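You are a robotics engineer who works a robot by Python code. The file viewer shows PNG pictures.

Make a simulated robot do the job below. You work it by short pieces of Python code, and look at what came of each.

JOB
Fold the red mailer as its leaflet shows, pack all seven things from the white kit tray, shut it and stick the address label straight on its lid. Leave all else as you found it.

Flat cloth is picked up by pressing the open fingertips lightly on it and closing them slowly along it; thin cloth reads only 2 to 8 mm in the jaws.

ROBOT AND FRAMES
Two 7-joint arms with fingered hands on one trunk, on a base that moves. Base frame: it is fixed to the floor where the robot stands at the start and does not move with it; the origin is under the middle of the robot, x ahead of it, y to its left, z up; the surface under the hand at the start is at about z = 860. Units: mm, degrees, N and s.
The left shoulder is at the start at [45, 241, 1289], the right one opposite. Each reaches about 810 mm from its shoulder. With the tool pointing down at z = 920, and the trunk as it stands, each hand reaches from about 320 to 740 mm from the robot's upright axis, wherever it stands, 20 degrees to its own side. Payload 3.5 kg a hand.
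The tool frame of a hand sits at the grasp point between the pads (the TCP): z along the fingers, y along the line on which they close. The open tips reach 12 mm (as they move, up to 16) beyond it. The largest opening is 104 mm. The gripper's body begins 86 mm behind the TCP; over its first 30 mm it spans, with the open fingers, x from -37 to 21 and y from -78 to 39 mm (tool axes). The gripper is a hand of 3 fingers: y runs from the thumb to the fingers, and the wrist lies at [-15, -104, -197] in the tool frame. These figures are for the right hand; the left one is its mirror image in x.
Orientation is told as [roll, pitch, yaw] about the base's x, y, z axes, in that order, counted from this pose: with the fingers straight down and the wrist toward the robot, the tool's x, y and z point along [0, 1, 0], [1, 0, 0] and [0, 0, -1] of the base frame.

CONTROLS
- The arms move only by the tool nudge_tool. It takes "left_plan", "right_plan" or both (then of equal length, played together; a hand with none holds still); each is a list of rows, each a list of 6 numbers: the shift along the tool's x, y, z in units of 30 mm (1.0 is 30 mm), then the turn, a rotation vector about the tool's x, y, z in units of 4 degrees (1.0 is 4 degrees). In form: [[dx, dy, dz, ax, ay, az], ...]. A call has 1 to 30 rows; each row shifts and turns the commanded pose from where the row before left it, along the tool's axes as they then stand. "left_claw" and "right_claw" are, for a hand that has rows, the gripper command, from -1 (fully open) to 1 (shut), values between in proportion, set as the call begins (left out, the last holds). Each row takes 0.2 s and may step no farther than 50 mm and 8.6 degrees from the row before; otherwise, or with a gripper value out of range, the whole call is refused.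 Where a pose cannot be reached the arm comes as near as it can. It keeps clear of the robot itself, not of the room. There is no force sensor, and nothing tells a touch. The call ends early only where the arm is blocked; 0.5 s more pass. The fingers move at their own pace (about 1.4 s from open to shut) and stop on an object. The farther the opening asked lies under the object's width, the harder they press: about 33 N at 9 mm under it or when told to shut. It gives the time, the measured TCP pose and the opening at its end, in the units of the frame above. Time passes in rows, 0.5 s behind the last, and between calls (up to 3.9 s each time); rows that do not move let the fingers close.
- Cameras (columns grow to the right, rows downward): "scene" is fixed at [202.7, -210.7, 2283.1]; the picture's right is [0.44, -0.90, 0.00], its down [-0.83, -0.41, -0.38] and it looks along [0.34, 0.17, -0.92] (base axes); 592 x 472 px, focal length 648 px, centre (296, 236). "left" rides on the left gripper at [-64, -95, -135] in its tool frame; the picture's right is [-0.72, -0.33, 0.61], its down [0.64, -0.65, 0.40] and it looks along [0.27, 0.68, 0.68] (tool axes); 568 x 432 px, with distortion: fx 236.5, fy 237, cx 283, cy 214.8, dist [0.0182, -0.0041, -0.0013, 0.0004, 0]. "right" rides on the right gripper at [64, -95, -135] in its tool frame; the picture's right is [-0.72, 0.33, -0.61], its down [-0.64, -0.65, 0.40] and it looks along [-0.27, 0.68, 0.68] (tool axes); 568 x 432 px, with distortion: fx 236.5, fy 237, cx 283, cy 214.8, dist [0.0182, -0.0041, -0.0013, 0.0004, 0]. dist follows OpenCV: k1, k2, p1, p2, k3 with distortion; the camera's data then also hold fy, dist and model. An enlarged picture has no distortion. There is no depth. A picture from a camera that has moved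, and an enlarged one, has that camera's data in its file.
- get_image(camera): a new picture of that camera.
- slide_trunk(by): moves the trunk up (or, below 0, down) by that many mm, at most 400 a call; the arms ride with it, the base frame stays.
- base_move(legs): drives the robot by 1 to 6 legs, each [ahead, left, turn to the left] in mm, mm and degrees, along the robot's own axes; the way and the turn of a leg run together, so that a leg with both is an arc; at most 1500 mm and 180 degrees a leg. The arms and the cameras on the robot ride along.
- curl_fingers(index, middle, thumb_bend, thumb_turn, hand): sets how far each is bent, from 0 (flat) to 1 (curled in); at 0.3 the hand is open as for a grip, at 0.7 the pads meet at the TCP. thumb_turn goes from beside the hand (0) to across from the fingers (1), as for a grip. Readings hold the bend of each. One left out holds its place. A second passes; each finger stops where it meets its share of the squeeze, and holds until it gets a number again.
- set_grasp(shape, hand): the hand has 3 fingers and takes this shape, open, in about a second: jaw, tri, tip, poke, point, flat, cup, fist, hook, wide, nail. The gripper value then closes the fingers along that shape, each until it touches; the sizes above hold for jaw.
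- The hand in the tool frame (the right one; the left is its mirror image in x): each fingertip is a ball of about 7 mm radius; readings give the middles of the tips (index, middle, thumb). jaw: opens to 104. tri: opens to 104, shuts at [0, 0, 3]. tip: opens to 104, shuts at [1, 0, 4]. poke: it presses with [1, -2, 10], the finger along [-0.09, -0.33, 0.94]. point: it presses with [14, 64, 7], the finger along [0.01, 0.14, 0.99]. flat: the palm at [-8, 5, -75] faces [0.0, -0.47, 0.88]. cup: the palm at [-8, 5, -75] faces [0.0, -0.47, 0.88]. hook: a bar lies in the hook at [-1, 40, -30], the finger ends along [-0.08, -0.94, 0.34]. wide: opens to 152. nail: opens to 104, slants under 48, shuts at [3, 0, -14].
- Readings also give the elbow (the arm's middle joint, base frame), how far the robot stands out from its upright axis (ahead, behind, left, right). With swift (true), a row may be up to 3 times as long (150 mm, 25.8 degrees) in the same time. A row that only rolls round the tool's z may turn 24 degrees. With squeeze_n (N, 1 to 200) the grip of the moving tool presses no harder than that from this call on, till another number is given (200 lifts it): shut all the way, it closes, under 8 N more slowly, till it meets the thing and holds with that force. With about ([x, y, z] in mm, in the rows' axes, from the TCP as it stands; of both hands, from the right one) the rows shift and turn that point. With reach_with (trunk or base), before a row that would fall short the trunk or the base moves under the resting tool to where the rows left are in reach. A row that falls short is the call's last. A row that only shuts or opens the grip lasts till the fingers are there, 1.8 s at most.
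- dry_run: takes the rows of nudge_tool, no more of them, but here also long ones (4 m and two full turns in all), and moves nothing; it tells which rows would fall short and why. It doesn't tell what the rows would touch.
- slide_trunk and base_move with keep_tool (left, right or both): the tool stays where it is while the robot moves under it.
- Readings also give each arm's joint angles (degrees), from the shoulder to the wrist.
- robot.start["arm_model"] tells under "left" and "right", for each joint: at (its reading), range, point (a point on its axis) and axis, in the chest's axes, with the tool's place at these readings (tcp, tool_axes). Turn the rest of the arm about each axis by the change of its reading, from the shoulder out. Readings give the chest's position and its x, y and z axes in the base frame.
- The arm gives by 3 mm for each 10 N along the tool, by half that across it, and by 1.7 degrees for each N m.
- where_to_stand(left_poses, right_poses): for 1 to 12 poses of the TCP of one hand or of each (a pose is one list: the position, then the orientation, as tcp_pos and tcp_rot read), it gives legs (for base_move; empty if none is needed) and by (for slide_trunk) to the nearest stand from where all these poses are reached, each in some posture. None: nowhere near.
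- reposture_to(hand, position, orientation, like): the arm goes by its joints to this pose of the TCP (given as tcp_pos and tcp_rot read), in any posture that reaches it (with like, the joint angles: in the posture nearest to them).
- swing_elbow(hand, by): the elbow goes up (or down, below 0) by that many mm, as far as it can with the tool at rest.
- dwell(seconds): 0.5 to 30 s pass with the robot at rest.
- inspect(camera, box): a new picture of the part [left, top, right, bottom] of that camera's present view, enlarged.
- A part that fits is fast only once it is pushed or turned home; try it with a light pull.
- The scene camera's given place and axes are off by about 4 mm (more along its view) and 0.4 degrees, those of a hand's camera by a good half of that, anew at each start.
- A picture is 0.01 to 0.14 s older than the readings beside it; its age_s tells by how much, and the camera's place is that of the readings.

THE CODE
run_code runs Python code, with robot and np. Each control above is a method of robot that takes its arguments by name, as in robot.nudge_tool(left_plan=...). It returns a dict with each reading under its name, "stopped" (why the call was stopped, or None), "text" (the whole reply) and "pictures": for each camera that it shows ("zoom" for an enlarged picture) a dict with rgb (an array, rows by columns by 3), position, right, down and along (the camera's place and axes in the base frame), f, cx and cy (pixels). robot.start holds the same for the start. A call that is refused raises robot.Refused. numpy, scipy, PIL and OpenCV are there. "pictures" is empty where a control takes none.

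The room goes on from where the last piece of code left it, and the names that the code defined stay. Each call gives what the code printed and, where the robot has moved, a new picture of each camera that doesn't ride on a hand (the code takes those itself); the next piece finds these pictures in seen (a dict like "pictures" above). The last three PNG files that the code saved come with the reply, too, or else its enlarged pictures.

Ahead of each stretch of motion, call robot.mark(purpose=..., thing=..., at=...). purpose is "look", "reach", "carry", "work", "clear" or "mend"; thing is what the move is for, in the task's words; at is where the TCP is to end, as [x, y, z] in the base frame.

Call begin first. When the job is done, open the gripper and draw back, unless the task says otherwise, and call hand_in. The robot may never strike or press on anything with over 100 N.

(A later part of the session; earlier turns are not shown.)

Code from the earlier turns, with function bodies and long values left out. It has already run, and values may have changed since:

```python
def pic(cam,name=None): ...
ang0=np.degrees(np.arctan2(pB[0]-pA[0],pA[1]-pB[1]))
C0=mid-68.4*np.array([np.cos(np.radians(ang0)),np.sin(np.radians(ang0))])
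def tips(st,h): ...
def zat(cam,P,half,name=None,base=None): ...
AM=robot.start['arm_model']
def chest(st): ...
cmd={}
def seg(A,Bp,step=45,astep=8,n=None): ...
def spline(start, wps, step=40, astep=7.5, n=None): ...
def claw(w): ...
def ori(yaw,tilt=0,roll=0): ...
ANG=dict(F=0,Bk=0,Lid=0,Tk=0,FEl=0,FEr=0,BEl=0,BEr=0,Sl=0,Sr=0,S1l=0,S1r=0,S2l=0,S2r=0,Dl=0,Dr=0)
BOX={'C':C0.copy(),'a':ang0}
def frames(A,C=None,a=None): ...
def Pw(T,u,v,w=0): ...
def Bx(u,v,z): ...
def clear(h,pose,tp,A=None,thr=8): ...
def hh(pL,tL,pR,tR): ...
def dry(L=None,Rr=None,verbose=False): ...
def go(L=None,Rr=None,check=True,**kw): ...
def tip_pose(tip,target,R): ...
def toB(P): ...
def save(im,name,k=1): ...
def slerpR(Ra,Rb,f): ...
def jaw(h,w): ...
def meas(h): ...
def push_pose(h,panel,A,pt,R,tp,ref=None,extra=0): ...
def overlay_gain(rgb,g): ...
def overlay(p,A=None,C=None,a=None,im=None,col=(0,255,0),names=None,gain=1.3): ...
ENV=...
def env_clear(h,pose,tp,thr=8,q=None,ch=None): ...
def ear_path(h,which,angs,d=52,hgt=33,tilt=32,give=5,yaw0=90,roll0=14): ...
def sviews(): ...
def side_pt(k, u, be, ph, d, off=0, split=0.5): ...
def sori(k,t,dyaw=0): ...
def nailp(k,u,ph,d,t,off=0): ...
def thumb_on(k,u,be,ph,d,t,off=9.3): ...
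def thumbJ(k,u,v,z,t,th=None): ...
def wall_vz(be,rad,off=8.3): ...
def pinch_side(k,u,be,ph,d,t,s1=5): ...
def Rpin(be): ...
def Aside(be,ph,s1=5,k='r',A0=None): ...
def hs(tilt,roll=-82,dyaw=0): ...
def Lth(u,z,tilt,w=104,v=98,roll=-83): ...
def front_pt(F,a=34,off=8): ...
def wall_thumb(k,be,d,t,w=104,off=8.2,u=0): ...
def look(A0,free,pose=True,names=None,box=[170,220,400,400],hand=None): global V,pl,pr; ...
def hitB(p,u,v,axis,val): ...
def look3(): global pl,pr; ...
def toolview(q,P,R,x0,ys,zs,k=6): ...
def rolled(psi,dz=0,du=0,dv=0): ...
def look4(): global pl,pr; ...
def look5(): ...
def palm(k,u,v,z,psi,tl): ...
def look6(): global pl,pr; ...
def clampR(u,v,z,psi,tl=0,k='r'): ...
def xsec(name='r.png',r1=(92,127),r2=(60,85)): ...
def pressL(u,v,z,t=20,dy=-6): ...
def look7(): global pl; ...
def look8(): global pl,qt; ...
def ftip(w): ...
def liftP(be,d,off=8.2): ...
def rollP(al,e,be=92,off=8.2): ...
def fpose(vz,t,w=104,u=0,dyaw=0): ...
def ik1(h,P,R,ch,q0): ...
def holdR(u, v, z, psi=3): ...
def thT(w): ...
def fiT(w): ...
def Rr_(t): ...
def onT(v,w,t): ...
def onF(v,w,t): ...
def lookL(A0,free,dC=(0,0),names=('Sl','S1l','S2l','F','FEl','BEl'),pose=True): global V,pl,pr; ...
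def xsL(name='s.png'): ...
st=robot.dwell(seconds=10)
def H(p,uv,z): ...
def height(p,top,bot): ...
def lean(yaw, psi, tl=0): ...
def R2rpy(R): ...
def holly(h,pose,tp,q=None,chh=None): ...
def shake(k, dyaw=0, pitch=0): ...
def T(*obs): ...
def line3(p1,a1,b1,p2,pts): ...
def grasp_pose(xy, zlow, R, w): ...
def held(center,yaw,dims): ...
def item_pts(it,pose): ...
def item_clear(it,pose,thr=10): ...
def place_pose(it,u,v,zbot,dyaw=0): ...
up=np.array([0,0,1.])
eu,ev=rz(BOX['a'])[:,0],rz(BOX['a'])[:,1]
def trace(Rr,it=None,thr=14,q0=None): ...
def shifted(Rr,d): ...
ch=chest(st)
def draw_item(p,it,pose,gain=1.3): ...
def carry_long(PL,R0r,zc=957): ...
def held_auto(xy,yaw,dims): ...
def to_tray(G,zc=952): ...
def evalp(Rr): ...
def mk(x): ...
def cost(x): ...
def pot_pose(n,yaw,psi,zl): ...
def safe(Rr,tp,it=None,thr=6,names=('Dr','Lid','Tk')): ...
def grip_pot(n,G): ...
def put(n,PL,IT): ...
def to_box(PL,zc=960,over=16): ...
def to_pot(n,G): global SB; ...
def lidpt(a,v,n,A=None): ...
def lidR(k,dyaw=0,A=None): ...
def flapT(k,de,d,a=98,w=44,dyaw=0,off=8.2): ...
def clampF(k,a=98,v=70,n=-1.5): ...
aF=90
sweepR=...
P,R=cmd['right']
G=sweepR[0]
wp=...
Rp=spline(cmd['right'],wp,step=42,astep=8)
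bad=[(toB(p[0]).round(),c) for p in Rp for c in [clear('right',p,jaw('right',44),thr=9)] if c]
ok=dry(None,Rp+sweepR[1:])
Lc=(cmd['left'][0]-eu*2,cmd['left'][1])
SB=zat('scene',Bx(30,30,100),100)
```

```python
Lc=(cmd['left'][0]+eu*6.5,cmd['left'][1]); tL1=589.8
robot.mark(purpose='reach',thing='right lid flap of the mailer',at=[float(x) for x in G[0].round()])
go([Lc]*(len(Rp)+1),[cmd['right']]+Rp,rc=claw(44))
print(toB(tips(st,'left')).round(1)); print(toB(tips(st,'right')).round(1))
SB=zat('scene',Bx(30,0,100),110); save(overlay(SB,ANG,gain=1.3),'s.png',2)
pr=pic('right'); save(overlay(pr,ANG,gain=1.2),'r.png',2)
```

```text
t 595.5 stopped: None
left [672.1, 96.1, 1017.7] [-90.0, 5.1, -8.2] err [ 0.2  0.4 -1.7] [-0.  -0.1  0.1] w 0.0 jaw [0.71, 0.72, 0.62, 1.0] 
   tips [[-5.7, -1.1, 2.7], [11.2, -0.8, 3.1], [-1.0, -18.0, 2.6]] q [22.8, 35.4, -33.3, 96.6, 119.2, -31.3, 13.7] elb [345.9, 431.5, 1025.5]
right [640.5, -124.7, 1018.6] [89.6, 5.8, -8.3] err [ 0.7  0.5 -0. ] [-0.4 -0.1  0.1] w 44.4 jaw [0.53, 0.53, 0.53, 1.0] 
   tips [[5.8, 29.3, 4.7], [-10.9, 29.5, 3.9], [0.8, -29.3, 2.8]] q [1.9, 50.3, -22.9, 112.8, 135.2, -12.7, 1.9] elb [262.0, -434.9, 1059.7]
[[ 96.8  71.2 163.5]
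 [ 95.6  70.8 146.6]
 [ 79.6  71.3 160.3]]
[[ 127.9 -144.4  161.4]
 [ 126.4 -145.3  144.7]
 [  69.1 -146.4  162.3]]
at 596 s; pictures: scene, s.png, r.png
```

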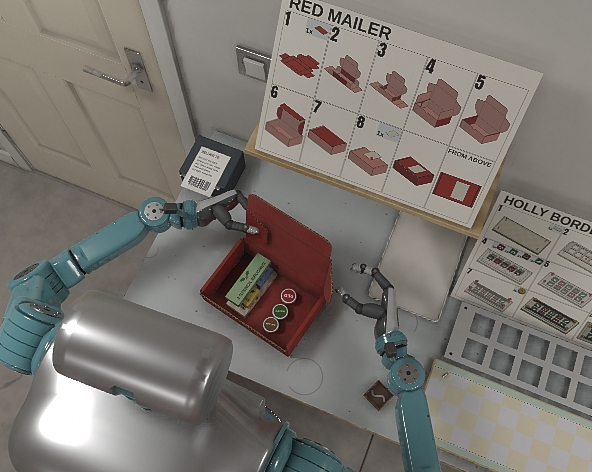

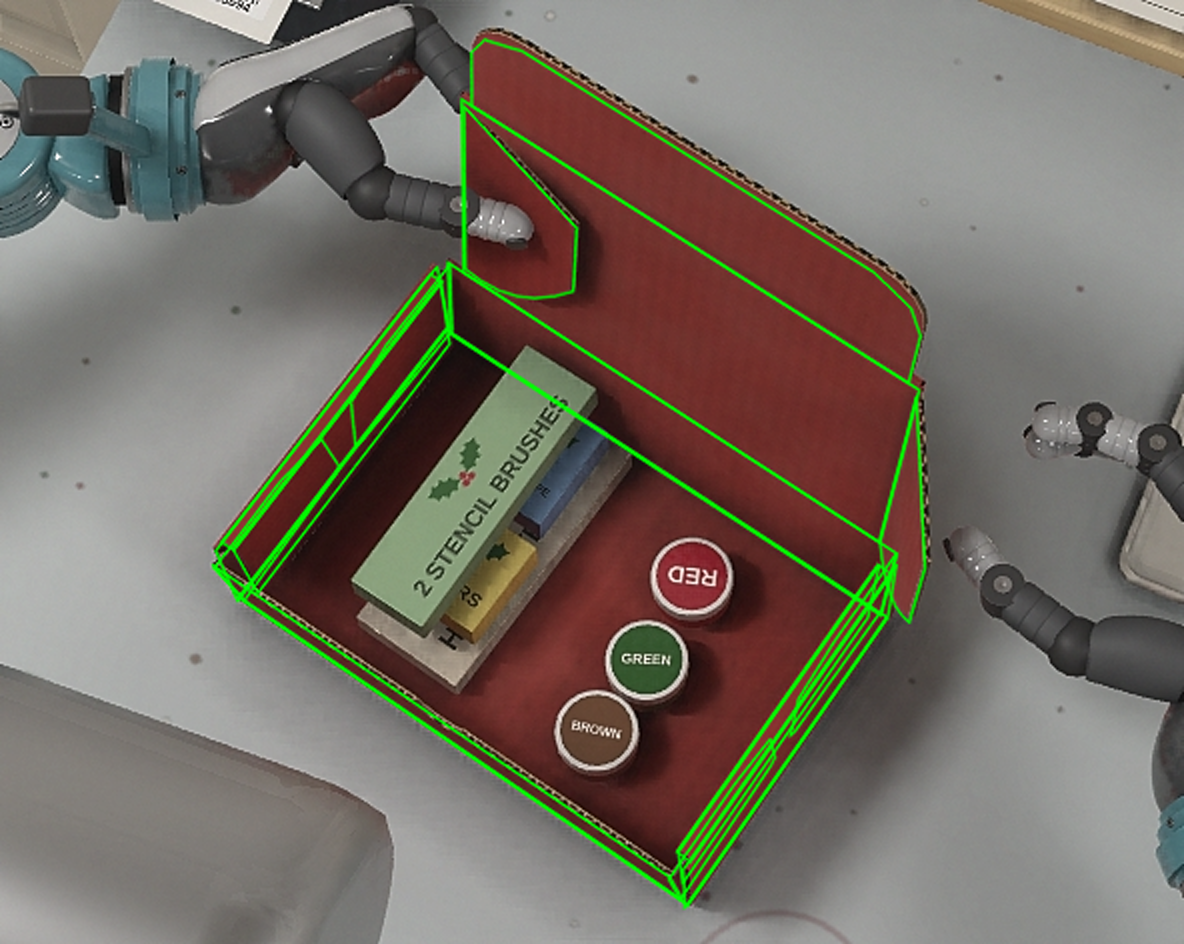

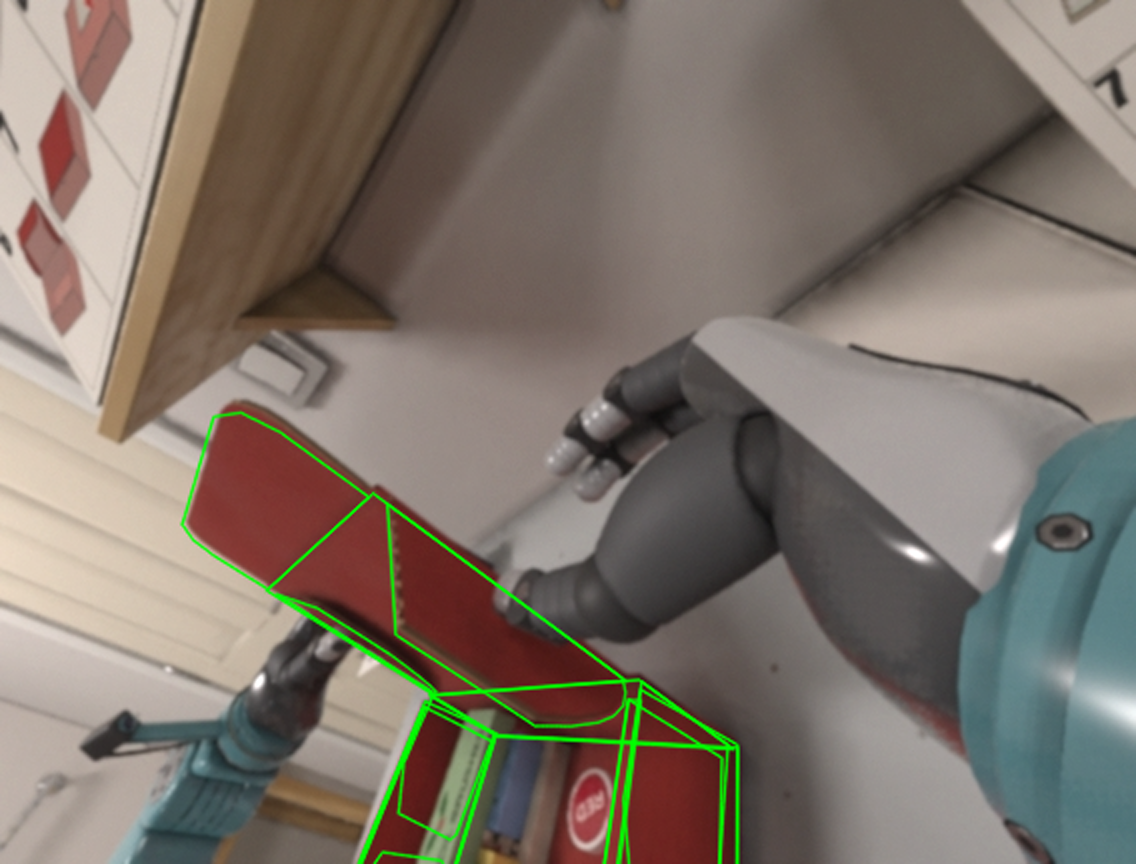

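```python
Ld=(cmd['left'][0]-up*3.5,cmd['left'][1])
Rq=sweepR[1:-1]+[clampF('r',a=aF,n=-4)]
robot.mark(purpose='work',thing='fold the right lid flap of the mailer',at=[float(x) for x in Rq[-1][0].round()])
go([Ld]*len(Rq),Rq)
print(toB(tips(st,'left')).round(1)); print(toB(tips(st,'right')).round(1))
SB=zat('scene',Bx(30,0,100),110); save(overlay(SB,dict(ANG,Dr=143),gain=1.3),'s.png',2)
```

```text
t 597.4 stopped: None
left [672.0, 96.2, 1017.4] [-90.1, 5.0, -8.1] err [0.1 0.5 1.5] [-0.1 -0.2  0.2] w 0.0 jaw [0.71, 0.72, 0.61, 1.0] 
   tips [[-5.7, -1.1, 2.7], [11.2, -0.8, 3.1], [-1.7, -16.8, 2.7]] q [22.6, 35.1, -33.0, 96.2, 119.4, -31.5, 13.2] elb [343.2, 432.6, 1023.9]
right [646.7, -48.2, 1017.1] [89.7, 5.9, -8.2] err [-0.6  1.  -1.9] [-0.3 -0.1  0.2] w 45.3 jaw [0.53, 0.53, 0.53, 1.0] 
   tips [[5.8, 29.3, 4.7], [-10.9, 29.5, 3.9], [0.4, -32.4, 4.2]] q [18.0, 48.5, -45.7, 114.4, 131.8, 3.1, 5.3] elb [315.2, -421.4, 1053.3]
[[ 96.7  71.3 163.2]
 [ 95.5  70.9 146.3]
 [ 80.7  71.2 160.6]]
[[122.9 -67.8 159.8]
 [121.4 -68.7 143.2]
 [ 61.  -68.4 160.8]]
at 597 s; pictures: scene, s.png
```

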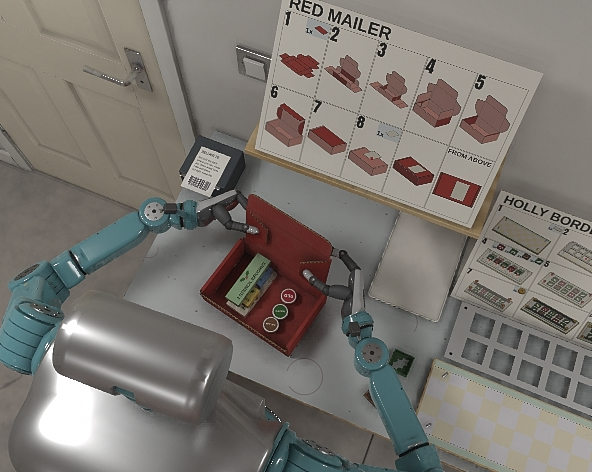

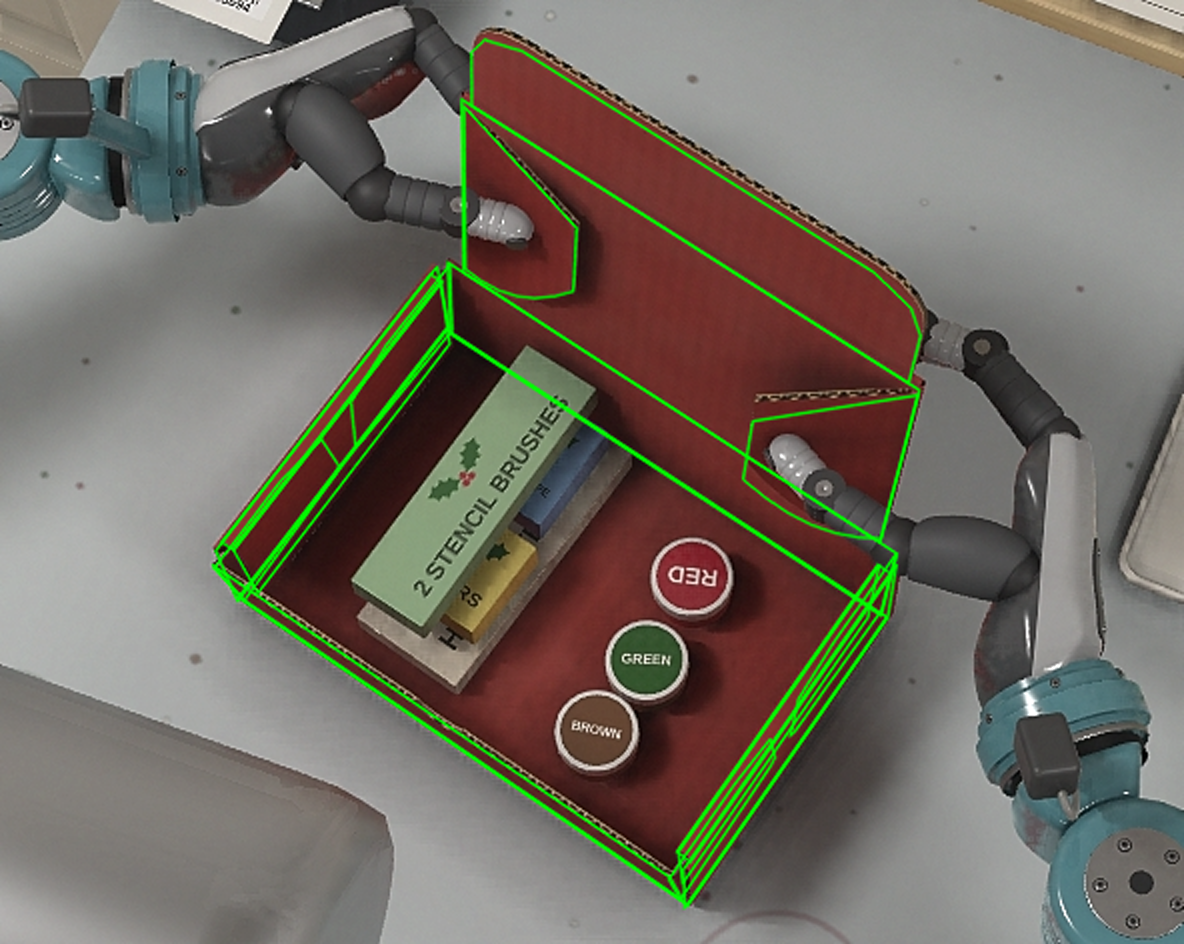

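```python
Rc=clampF('r',a=113,v=72,n=-6.5)
robot.mark(purpose='work',thing='crease the right lid flap of the mailer',at=[float(x) for x in Rc[0].round()])
go(None,seg(cmd['right'],Rc,n=2)+[Rc]*9,rc=1,squeeze_n=33); tR1=st['t']-0.8
ANG.update(Dr=174)
print(toB(tips(st,'left')).round(1)); print(toB(tips(st,'right')).round(1))
SB=zat('scene',Bx(30,0,100),110); save(overlay(SB,ANG,gain=1.3),'s.png',2)
print(ENV,C0,ang0,AM['left']['range'])
```

```text
t 600.2 stopped: None
right [653.7, -51.6, 1040.9] [89.8, 5.8, -8.4] err [ 1.8  0.3 -0.7] [-0.2 -0.2 -0. ] w 4.5 jaw [0.72, 0.72, 0.59, 1.0] 
   tips [[5.6, -1.2, 2.3], [-11.1, -2.1, 3.9], [-0.1, -20.1, 1.4]] q [24.7, 52.6, -51.1, 117.1, 135.3, 7.2, 6.7] elb [335.0, -437.0, 1075.2]
[[ 95.4  70.7 163.7]
 [ 94.6  70.4 148. ]
 [ 79.4  70.7 161.1]]
[[100.  -72.6 186.6]
 [ 97.4 -71.  170.1]
 [ 80.6 -73.5 182.8]]
{'disp': (177, 292, 208, 325, 0, 73), 'label': (143, 260, 229, 306, 71, 77), 'tray': (84, 346, -348, -186, 0, 2.5), 'shelf': (150, 360, -340, 126, 346, 362), 'leaflet': (155, 360, -325, 115, 362, 700), 'wall': (354, 500, -900, 900, -100, 1000), 'green': (-58, -8, -330, -282, 0, 24), 'brown': (-143, -82, -316, -258, 0, 24), 'board': (-190, 10, -900, -352, 0, 42), 'brk': (265, 360, -275, -250, 262, 350), 'brk2': (265, 360, 35, 62, 262, 350)} [584.3   13.51] 3.440322262039207 [[-66.0, 170.0], [-23.0, 147.0], [-147.0, 147.0], [2.0, 144.0], [-164.0, 164.0], [-115.0, 115.0], [-172.0, 172.0]]
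at 600 s; pictures: scene, s.png
```

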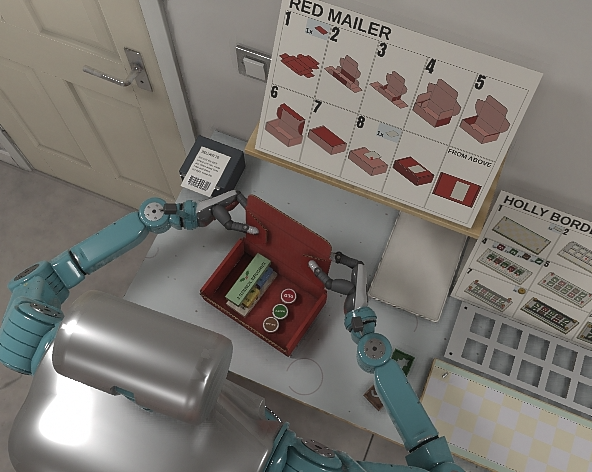

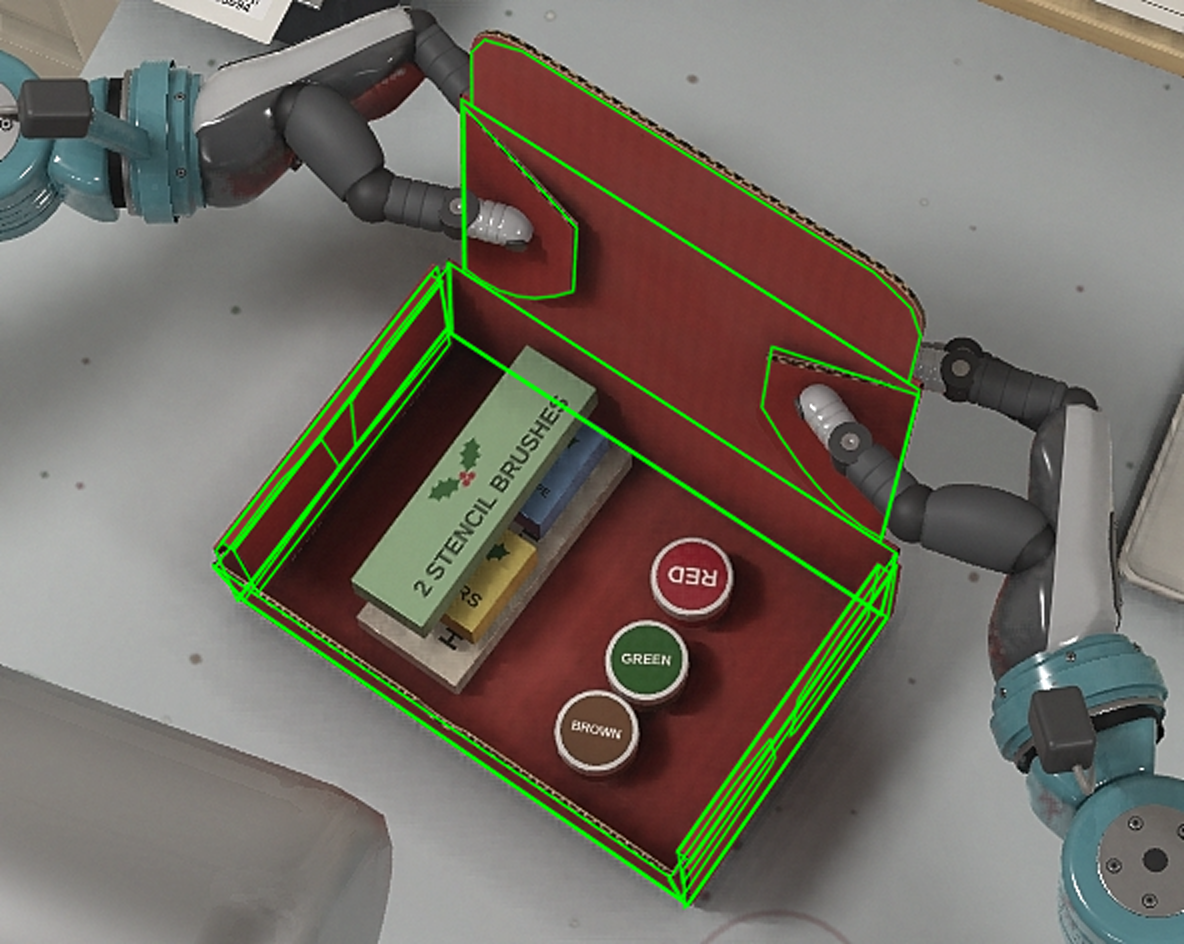

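```python
ANG.update(Lid=-0.3)
def tuckT(t2,d,v,rho,lam,w=40,t1=None,yaw=0,off=8.5):
    A=dict(ANG,Tk=t2); 
    if t1 is not None: A['Lid']=t1
    return tip_pose(thT(w),Pw(frames(A)['Tk'],288.3+d,v,-off),ori(BOX['a']+yaw,rho,-lam))
def report(h,path,As,w,q=None,other=None,thr=8,ethr=30):
    q=np.array(st[h+'_joint angles'] if q is None else q); tp=jaw(h,w); oh='right' if h=='left' else 'left'
    other=other or (meas(oh),st[oh+'_fingertips'])
    for p,A in zip(path,As):
        q,e=ik1(h,p[0],p[1],ch,q); d=hh(p,tp,*other) if h=='left' else hh(*other,p,tp)
        print(toB(p[0]).round(),q.round().astype(int),round(e,1),clear(h,p,tp,A,thr=thr),'|',env_clear(h,p,tp,thr=ethr,q=q,ch=ch),'| hh',d[0])
    return q
ch=chest(st)
SW=((-12,47,-10),(0,47,-10),(15,47,-11),(35,47,-14),(55,45,-19),(75,41,-24),(90,38,-28),(99,36,-30))
for lam in (50,60):
    print('lam',lam)
    path=[tuckT(t2,d,-25,rho,lam) for t2,d,rho in SW]
    report('left',path,[dict(ANG,Dl=98,Tk=max(0,s[0])) for s in SW],40,q=[40,40,-40,90,90,-50,20])
```

```text
lam 50
[145. -23. 253.] [ 60  20 -45 101  59 -70  71] 0.0 Tk-thumb:-4.9 | shelf-wrist:-4.8 shelf-palm:1.0 leaflet-wrist:6.2 leaflet-palm:16.4 | hh 72
[135. -23. 257.] [ 60  21 -45 103  59 -71  73] 0.0 Tk-thumb:-8.5 Tk-tipT:1.7 | shelf-wrist:3.4 shelf-palm:6.0 leaflet-wrist:12.6 leaflet-palm:19.6 | hh 74
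[123. -23. 258.] [ 59  22 -45 106  59 -72  75] 0.0 Tk-thumb:-6.7 Tk-tipT:1.6 | shelf-wrist:13.8 shelf-palm:13.2 leaflet-wrist:22.0 leaflet-palm:27.2 | hh 74
[106. -23. 254.] [ 58  23 -45 109  60 -74  78] 0.0 Tk-thumb:0.2 Tk-tipT:1.4 | shelf-wrist:26.0 shelf-palm:26.0 | hh 66
[ 93. -23. 242.] [ 58  23 -45 109  63 -77  80] 0.0 Tk-thumb:4.7 Tk-tipT:1.1 |  | hh 53
[ 85. -23. 227.] [ 57  23 -45 107  65 -78  81] 0.0 Lid-tipM:4.1 Tk-tipM:6.1 Tk-tipT:0.6 |  | hh 40
[ 83. -23. 215.] [ 56  22 -46 105  67 -79  81] 0.0 Lid-tipI:6.5 Lid-tipM:1.5 Tk-tipT:0.3 |  | hh 33
[ 83. -23. 208.] [ 56  22 -46 104  68 -80  81] 0.0 Lid-palm:5.4 Lid-tipI:7.0 Lid-tipM:1.6 Tk-palm:5.4 Tk-tipT:0.1 |  | hh 31
lam 60
[145. -22. 253.] [ 53  21 -41 102  61 -62  71] 0.0 Tk-wrist:3.4 Tk-thumb:-8.2 | shelf-wrist:6.2 shelf-palm:15.4 leaflet-wrist:20.8 | hh 72
[135. -22. 256.] [ 53  22 -41 105  60 -63  73] 0.0 Tk-wrist:5.5 Tk-thumb:-8.8 Tk-tipT:1.7 | shelf-wrist:11.5 shelf-palm:17.8 leaflet-wrist:24.8 | hh 74
[123. -22. 258.] [ 52  23 -41 108  60 -64  75] 0.0 Tk-thumb:-10.2 Tk-tipT:1.6 | shelf-wrist:20.6 shelf-palm:24.9 | hh 72
[106. -22. 254.] [ 51  24 -41 111  61 -67  78] 0.0 Tk-thumb:-2.9 Tk-tipT:1.4 |  | hh 64
[ 93. -22. 242.] [ 50  25 -41 111  63 -69  81] 0.0 Tk-thumb:2.9 Tk-tipT:1.1 |  | hh 51
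[ 85. -22. 226.] [ 49  25 -41 110  64 -71  83] 0.0 Lid-tipM:3.8 Tk-tipM:6.3 Tk-thumb:6.3 Tk-tipT:0.6 |  | hh 41
[ 83. -22. 214.] [ 49  24 -42 108  66 -72  83] 0.0 Lid-palm:-1.7 Lid-tipI:6.8 Lid-tipM:1.2 Tk-palm:-1.7 Tk-thumb:8.0 Tk-tipT:0.3 |  | hh 34
[ 83. -22. 207.] [ 49  24 -42 107  67 -72  83] 0.0 Lid-palm:-7.5 Lid-tipI:7.3 Lid-tipM:1.2 Tk-palm:-7.5 Tk-tipT:0.1 |  | hh 32
at 600 s; pictures: none, as the robot has not moved
```

```python
for lam0,r0 in ((54,0),(54,4),(58,2)):
    print('lam',lam0,r0)
    SW=((-17,51,r0,lam0),(-4,51,r0,lam0),(12,50,r0-3,lam0),(33,48,-9,lam0-2),(55,45,-17,51),(75,41,-24,49),(90,38,-28,48),(99,36,-30,47))
    path=[tuckT(t2,d,-25,rho,lam) for t2,d,rho,lam in SW]
    report('left',path,[dict(ANG,Dl=98,Tk=max(0,s[0])) for s in SW],40,q=[40,40,-40,90,90,-50,20])
```

```text
lam 54 0
[150. -23. 259.] [ 53  20 -41 105  53 -62  66] 0.0 Tk-thumb:-5.2 | shelf-wrist:5.0 shelf-palm:7.5 shelf-finger:29.3 leaflet-wrist:17.1 leaflet-palm:22.6 | hh 75
[139. -23. 265.] [ 52  21 -40 108  53 -63  68] 0.0 Tk-thumb:-9.3 Tk-tipT:5.2 | shelf-wrist:13.3 shelf-palm:8.6 shelf-finger:24.2 leaflet-wrist:23.5 leaflet-palm:24.6 | hh 77
[125. -23. 265.] [ 52  22 -40 110  54 -67  71] 0.0 Tk-thumb:-7.2 Tk-tipT:1.7 | shelf-wrist:22.7 shelf-palm:15.9 shelf-finger:26.1 | hh 77
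[108. -23. 258.] [ 54  22 -41 112  56 -73  75] 0.0 Tk-thumb:-1.9 Tk-tipT:1.5 | shelf-palm:27.9 | hh 70
[ 93. -23. 243.] [ 54  21 -41 110  60 -78  78] 0.0 Tk-thumb:4.2 Tk-tipT:1.1 |  | hh 54
[ 85. -23. 227.] [ 55  20 -43 107  63 -82  79] 0.0 Lid-tipM:4.1 Tk-tipM:6.1 Tk-tipT:0.6 |  | hh 40
[ 83. -23. 215.] [ 55  20 -43 104  65 -83  79] 0.0 Lid-tipI:6.5 Lid-tipM:1.6 Tk-tipT:0.3 |  | hh 33
[ 83. -23. 208.] [ 56  19 -44 102  66 -84  79] 0.0 Lid-tipI:6.9 Lid-tipM:1.7 Tk-tipT:0.1 |  | hh 30
lam 54 4
[150. -23. 261.] [ 51  20 -40 107  50 -60  64] 0.0 Tk-thumb:-7.1 | shelf-wrist:9.8 shelf-palm:8.0 shelf-finger:25.1 leaflet-wrist:21.7 leaflet-palm:24.6 | hh 75
[139. -23. 266.] [ 50  21 -39 110  50 -61  66] 0.0 Tk-thumb:-8.8 Tk-tipT:5.2 | shelf-wrist:18.2 shelf-palm:9.6 shelf-finger:20.1 leaflet-wrist:28.3 leaflet-palm:25.5 | hh 77
[125. -23. 267.] [ 50  21 -39 112  51 -65  69] 0.0 Tk-thumb:-7.4 Tk-tipT:1.7 | shelf-wrist:27.6 shelf-palm:15.1 shelf-finger:22.5 | hh 77
[108. -23. 258.] [ 53  21 -40 112  55 -74  74] 0.0 Tk-thumb:-1.9 Tk-tipT:1.5 | shelf-palm:27.9 | hh 70
[ 93. -23. 243.] [ 53  21 -40 110  59 -79  77] 0.0 Tk-thumb:4.2 Tk-tipT:1.1 |  | hh 54
[ 85. -23. 227.] [ 54  20 -41 107  63 -83  79] 0.0 Lid-tipM:4.1 Tk-tipM:6.1 Tk-tipT:0.6 |  | hh 40
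[ 83. -23. 215.] [ 55  19 -42 104  64 -84  79] 0.0 Lid-tipI:6.5 Lid-tipM:1.6 Tk-tipT:0.3 |  | hh 33
[ 83. -23. 208.] [ 55  18 -43 102  65 -86  78] 0.0 Lid-tipI:6.9 Lid-tipM:1.7 Tk-tipT:0.1 |  | hh 30
lam 58 2
[150. -22. 260.] [ 49  20 -38 106  53 -58  63] 0.0 Tk-wrist:4.5 Tk-thumb:-8.4 | shelf-wrist:10.2 shelf-palm:13.2 leaflet-wrist:23.6 leaflet-palm:28.9 | hh 75
[139. -22. 265.] [ 48  20 -37 109  53 -60  65] 0.0 Tk-thumb:-9.5 Tk-tipT:5.2 | shelf-wrist:17.2 shelf-palm:13.5 shelf-finger:25.8 leaflet-wrist:29.0 leaflet-palm:29.7 | hh 77
[125. -22. 266.] [ 48  21 -37 111  53 -63  69] 0.0 Tk-thumb:-8.6 Tk-tipT:1.7 | shelf-wrist:26.4 shelf-palm:19.7 shelf-finger:27.7 | hh 77
[108. -23. 258.] [ 50  21 -38 112  56 -71  74] 0.0 Tk-thumb:-3.3 Tk-tipT:1.5 |  | hh 69
[ 93. -23. 243.] [ 53  20 -40 110  59 -79  77] 0.0 Tk-thumb:4.2 Tk-tipT:1.1 |  | hh 54
[ 85. -23. 227.] [ 54  19 -41 107  62 -83  78] 0.0 Lid-tipM:4.1 Tk-tipM:6.1 Tk-tipT:0.6 |  | hh 40
[ 83. -23. 215.] [ 55  19 -42 104  64 -85  78] 0.0 Lid-tipI:6.5 Lid-tipM:1.6 Tk-tipT:0.3 |  | hh 33
[ 83. -23. 208.] [ 55  18 -42 102  65 -86  78] 0.0 Lid-tipI:6.9 Lid-tipM:1.7 Tk-tipT:0.1 |  | hh 30
at 600 s; pictures: none, as the robot has not moved
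```

```python
def hookT(t2,d,v,rho,lam,w=64,t1=None,yaw=0,off=8.5):
    A=dict(ANG,Tk=t2)
    if t1 is not None: A['Lid']=t1
    return tip_pose(ftip(w),Pw(frames(A)['Tk'],288.3+d,v,-off),ori(BOX['a']+yaw,rho,-lam))
HK=((-12,45,4,45),(0,45,4,45),(15,45,5,45),(35,45,6,45),(55,45,7,45),(75,45,7,45),(92,45,6,45))
path=[hookT(t2,d,-35,rho,lam) for t2,d,rho,lam in HK]
q=report('left',path,[dict(ANG,Dl=98,Tk=max(0,s[0])) for s in HK],64,q=[40,40,-40,90,90,-50,20])
print('cage')
CG=((0,-30,47),(12,-20,47),(25,-9,47),(40,4,47),(55,18,47),(68,30,47),(78,38,47))
path=[tuckT(99,36,-25,rho,lam,t1=t1) for t1,rho,lam in CG]
hRr=(Bx(-20,-150,100),sori('r',20))
q=report('left',path,[dict(ANG,Dl=98,Dr=98,Tk=99,Lid=s[0]) for s in CG],40,q=q,other=(hRr,jaw('right',10)))
```

```text
[ 77. -34. 256.] [ 49  21 -43 125  40 -76  74] 0.0 Tk-palm:5.7 Tk-finger:5.9 |  | hh 63
[ 68. -34. 260.] [ 48  21 -43 127  40 -77  75] 0.0 Tk-tipI:-0.3 Tk-finger:7.7 Tk-tipM:1.7 |  | hh 65
[ 56. -34. 261.] [ 47  22 -43 130  38 -78  76] 0.0 Tk-tipI:1.2 Tk-tipM:0.2 |  | hh 66
[ 40. -34. 258.] [ 45  23 -44 134  36 -78  78] 0.0 Tk-tipI:3.1 Tk-tipM:-1.7 |  | hh 66
[ 26. -34. 249.] [ 43  24 -45 137  33 -78  78] 0.0 Tk-tipI:4.8 Tk-tipM:-3.4 |  | hh 63
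[ 16. -34. 237.] [ 40  25 -46 139  31 -77  79] 0.0 Tk-tipI:6.0 Tk-tipM:-4.6 |  | hh 56
[ 11. -34. 226.] [ 38  26 -46 139  30 -76  79] 0.0 Tk-tipI:6.6 Tk-finger:5.5 Tk-tipM:-5.2 |  | hh 51
cage
[ 82. -23. 208.] [ 52  15 -38 103  62 -90  76] 0.0 Lid-tipI:6.8 Lid-tipM:1.6 Tk-tipT:0.1 |  | hh 117
[ 54. -23. 204.] [ 45  19 -38 117  54 -86  77] 0.0 Lid-palm:7.7 Lid-tipI:6.1 Lid-tipM:0.5 Tk-palm:7.7 Tk-tipT:0.1 |  | hh 101
[ 24. -23. 194.] [ 37  24 -40 129  43 -79  76] 0.0 Lid-palm:6.6 Lid-tipI:5.3 Lid-tipM:-0.7 Tk-palm:6.6 Tk-tipT:0.1 |  | hh 89
[ -6. -23. 174.] [ 24  29 -43 138  27 -67  72] 0.0 Lid-palm:5.5 Lid-tipI:4.5 Lid-tipM:-1.9 Tk-palm:5.5 Tk-tipT:0.1 |  | hh 80
[-30. -23. 147.] [  9  33 -45 140   8 -47  66] 0.0 Lid-palm:5.0 Lid-tipI:4.0 Lid-tipM:-2.5 Tk-palm:5.0 Tk-tipT:0.0 |  | hh 73
[-44. -23. 120.] [ -5  32 -43 135  -6 -26  62] 0.0 Lid-palm:4.5 Lid-tipI:3.6 Lid-tipM:-3.2 Tk-palm:4.5 Tk-tipT:0.0 |  | hh 72
[-50. -23.  97.] [-12  29 -40 128 -13  -9  58] 0.0 F-thumb:2.9 F-tipT:7.1 Lid-palm:3.5 Lid-tipI:2.6 Lid-tipM:-4.5 Tk-palm:3.5 Tk-tipT:0.0 |  | hh 73
at 600 s; pictures: none, as the robot has not moved
```

```python
P,R=cmd['left']; H0=hookT(-14,48,-35,4,45)
o=lambda lam,rho=0: ori(BOX['a'],rho,-lam)
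L1=[(P,R),(P+ev*8,R),(P+ev*26+up*2,R),(P+ev*46+up*8,R)]
wp=[(Bx(88,122,195),slerpR(R,o(62),0.35)),(Bx(86,105,250),o(62)),(Bx(82,55,270),o(48,3)),(Bx(80,-12,268),o(45,4)),H0]
L2=spline(L1[-1],wp,step=40)
report('left',L1+L2,[dict(ANG,Dl=d) for d in (145,135,115,98)]+[dict(ANG,Dl=98)]*len(L2),64)
print(dry(L1+L2,None))
```

```text
[ 97.  74. 156.] [ 23  35 -33  96 119 -32  13] 0.0 Dl-tipT:-2.3 |  | hh 132
[ 97.  81. 156.] [ 22  35 -32  95 120 -33  12] 0.0 Dl-tipT:-4.6 |  | hh 140
[ 97. 100. 158.] [ 22  37 -30  95 122 -35  11] 0.0 Dl-tipT:-2.2 |  | hh 157
[ 97. 120. 164.] [ 22  38 -28  94 124 -38  11] 0.0  |  | hh 177
[ 89. 122. 187.] [ 25  46 -32 102 117 -33  20] 0.0  |  | hh 178
[ 87. 120. 211.] [ 32  52 -36 108 106 -31  33] 0.0  |  | hh 177
[ 86. 113. 235.] [ 39  54 -39 114  92 -34  47] 0.0  |  | hh 175
[ 86. 102. 253.] [ 45  53 -41 118  80 -41  58] 0.0  |  | hh 170
[ 84.  78. 266.] [ 51  49 -43 122  68 -50  68] 0.0  |  | hh 154
[ 82.  45. 270.] [ 56  43 -46 125  58 -59  75] 0.0  |  | hh 129
[ 80.   4. 269.] [ 58  35 -50 125  50 -65  80] 0.0  |  | hh 98
[ 79. -34. 258.] [ 59  28 -54 124  43 -68  84] 0.0 Tk-palm:6.5 |  | hh 65
True
at 600 s; pictures: scene
```

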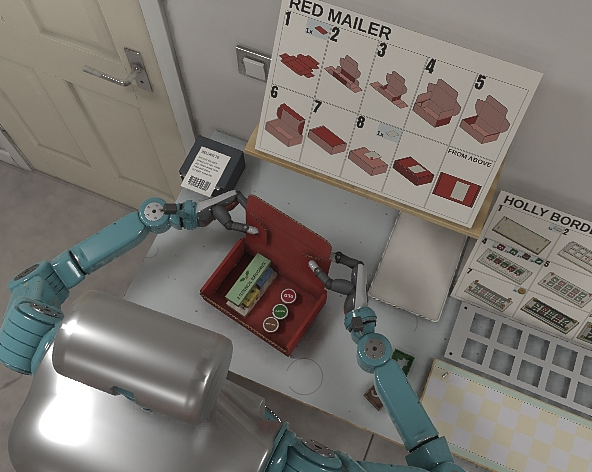

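```python
robot.mark(purpose='work',thing='hold the creases of both lid flaps',at=[float(x) for x in cmd['right'][0].round()])
st=robot.dwell(seconds=6); print(st['t'],st['left_bend'],st['right_bend'],st['right_fingertips'])
Rd=(cmd['right'][0]-up*3.8,cmd['right'][1])
robot.mark(purpose='reach',thing='tuck flap of the mailer',at=[float(x) for x in H0[0].round()])
Lall=[(P+up*2,R)]+L1+L2; tL2=st['t']+0.6
go(Lall,[Rd]*len(Lall),lc=claw(64))
print(toB(tips(st,'left')).round(1)); print(toB(tips(st,'right')).round(1))
ANG.update(Dl=98)
SB=zat('scene',Bx(30,10,110),115); save(overlay(SB,ANG,gain=1.3),'s.png',2)
pr=pic('right'); save(overlay(pr,ANG,gain=1.2),'r.png',2)
pl=pic('left'); save(overlay(pl,ANG,gain=1.2),'l.png',2)
```

```text
606.2 [0.71, 0.72, 0.62, 1.0] [0.72, 0.72, 0.62, 1.0] [[4.5, -3.4, 2.0], [-11.1, -2.5, 3.4], [-1.0, -19.2, 1.8]]
t 609.3 stopped: None
left [638.3, -6.2, 1117.5] [-44.8, -4.2, -8.2] err [-0.2  1.8 -0.6] [ 0.2 -0.2  0.1] w 63.6 jaw [0.45, 0.46, 0.46, 0.99] 
   tips [[-7.1, 39.4, 3.9], [11.1, 38.4, 3.6], [0.3, -41.2, 3.7]] q [62.3, 30.9, -58.1, 124.4, 42.9, -64.7, 87.3] elb [483.7, 407.1, 1122.9]
right [653.3, -51.9, 1040.7] [89.9, 5.9, -8.3] err [1.4 0.  2.9] [-0.1 -0.1  0. ] w 0.2 jaw [0.72, 0.72, 0.62, 1.0] 
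   tips [[4.5, -3.4, 2.0], [-10.4, -3.0, 3.7], [0.0, -19.3, 2.0]] q [24.1, 52.4, -50.5, 117.0, 135.0, 6.6, 7.0] elb [335.1, -433.9, 1073.6]
[[117.9 -39.9 262.6]
 [117.8 -26.8 250. ]
 [ 37.9 -34.7 251.7]]
[[ 97.3 -73.3 185.5]
 [ 96.2 -71.6 170.7]
 [ 81.1 -73.3 182.7]]
at 609 s; pictures: scene, s.png, r.png, l.png
```

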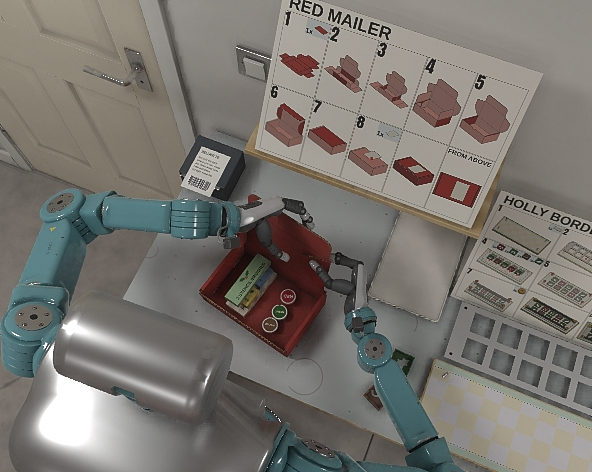

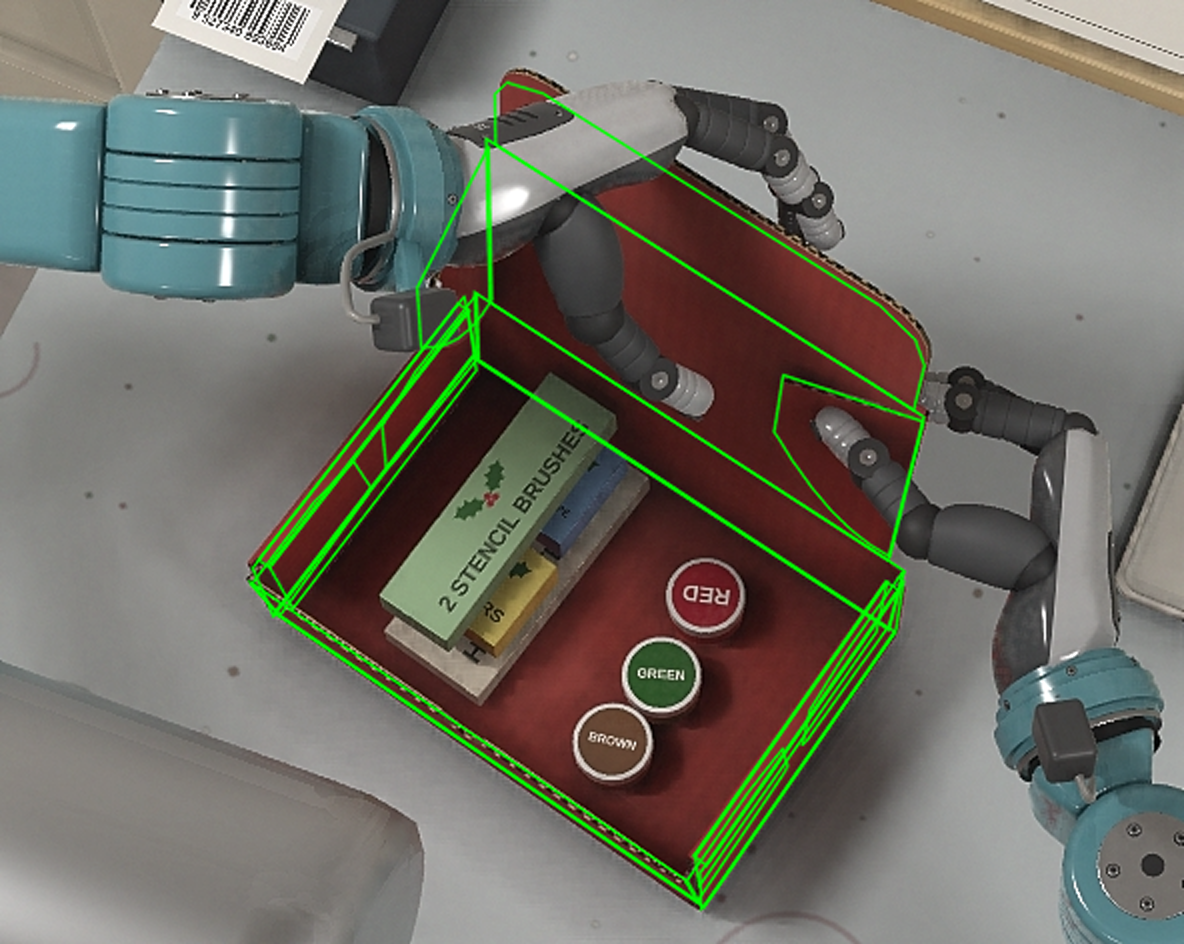

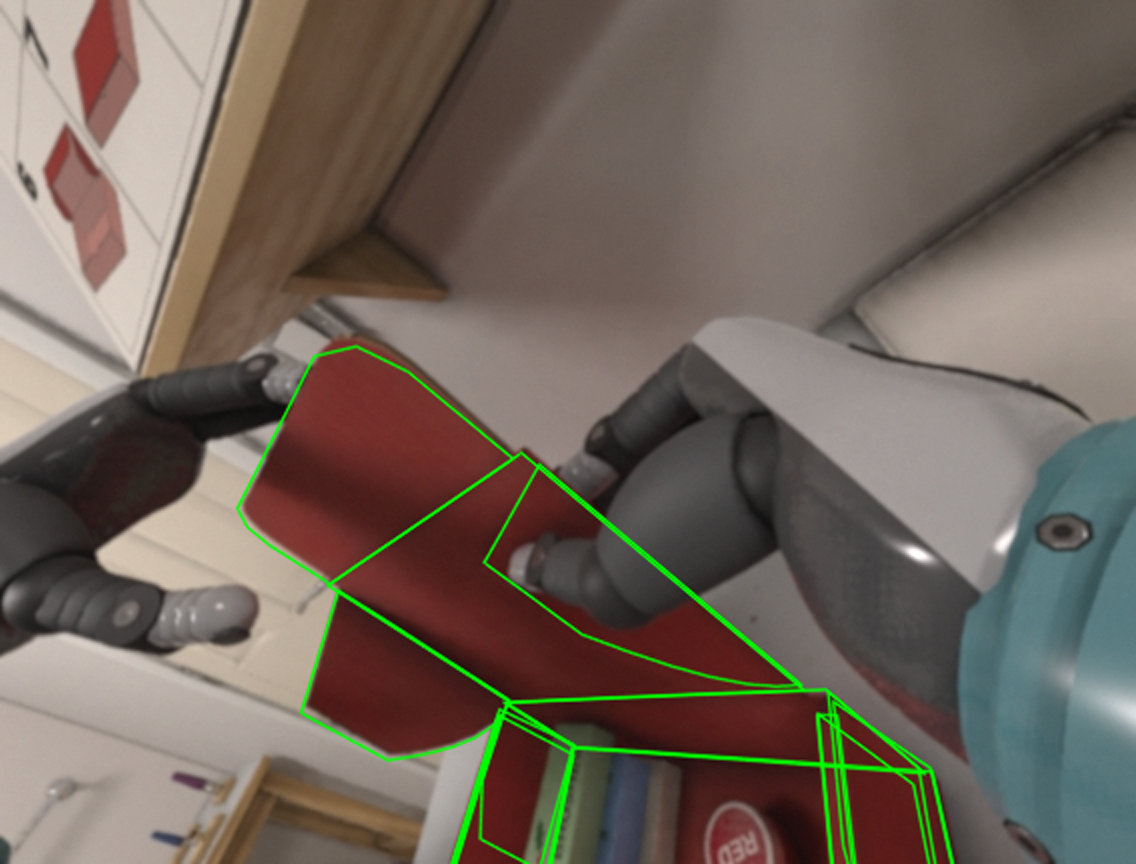

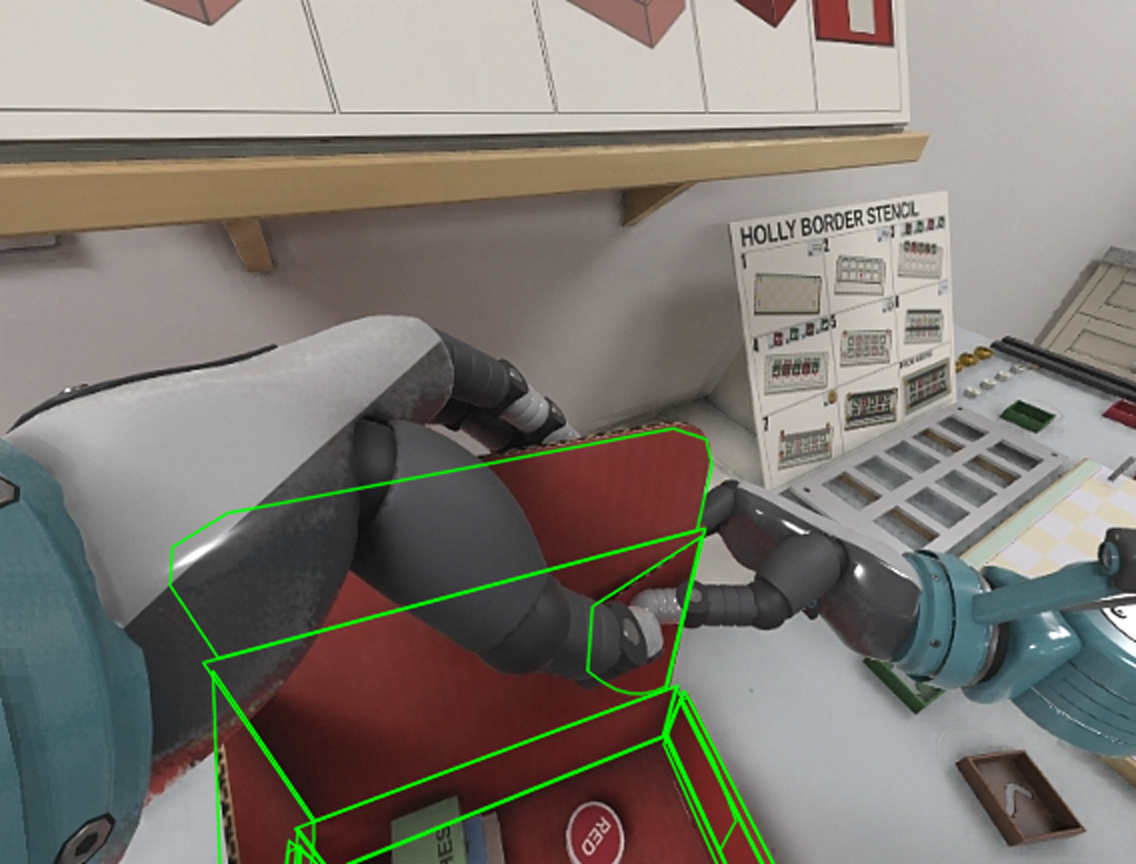

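```python
def hookM(t2,d,v=-30,rho=5,lam=45,off=8.5):
    return tip_pose([11.1,38.6,3.7],Pw(frames(dict(ANG,Tk=t2))['Tk'],288.3+d,v,-off),ori(BOX['a'],rho,-lam))
ANG.update(Lid=-1.2); BOX['C']=BOX['C']-eu[:2]*1.5
HKp=[hookM(t2,d) for t2,d in ((0,41),(12,42),(26,44),(42,46),(60,47),(78,47),(93,47))]
robot.mark(purpose='work',thing='fold the tuck flap of the mailer',at=[float(x) for x in HKp[-1][0].round()])
go(HKp[:4],None)
print(toB(tips(st,'left')).round(1)); print(toB(tips(st,'right')).round(1),st['right_bend'])
SB=zat('scene',Bx(30,10,110),115); save(overlay(SB,dict(ANG,Tk=42),gain=1.3),'s.png',2)
pr=pic('right'); save(overlay(pr,dict(ANG,Tk=42),gain=1.2),'r.png',2)
```

```text
t 610.6 stopped: None
left [595.6, -1.6, 1121.6] [-45.1, -5.2, -8.0] err [ 0.1  1.4 -1.4] [-0.1 -0.2  0.3] w 66.0 jaw [0.44, 0.43, 0.46, 0.99] 
   tips [[-5.6, 41.5, 4.3], [10.7, 43.1, 3.7], [0.3, -41.2, 3.7]] q [60.8, 32.9, -58.6, 134.2, 38.8, -69.3, 93.5] elb [475.3, 414.6, 1120.9]
[[ 78.7 -40.6 266.3]
 [ 81.2 -28.7 255.4]
 [ -3.4 -36.5 255.1]]
[[ 91.5 -73.5 186.2]
 [ 92.4 -71.  170. ]
 [ 76.8 -71.7 180.9]] [0.73, 0.73, 0.59, 1.0]
at 611 s; pictures: scene, s.png, r.png
```

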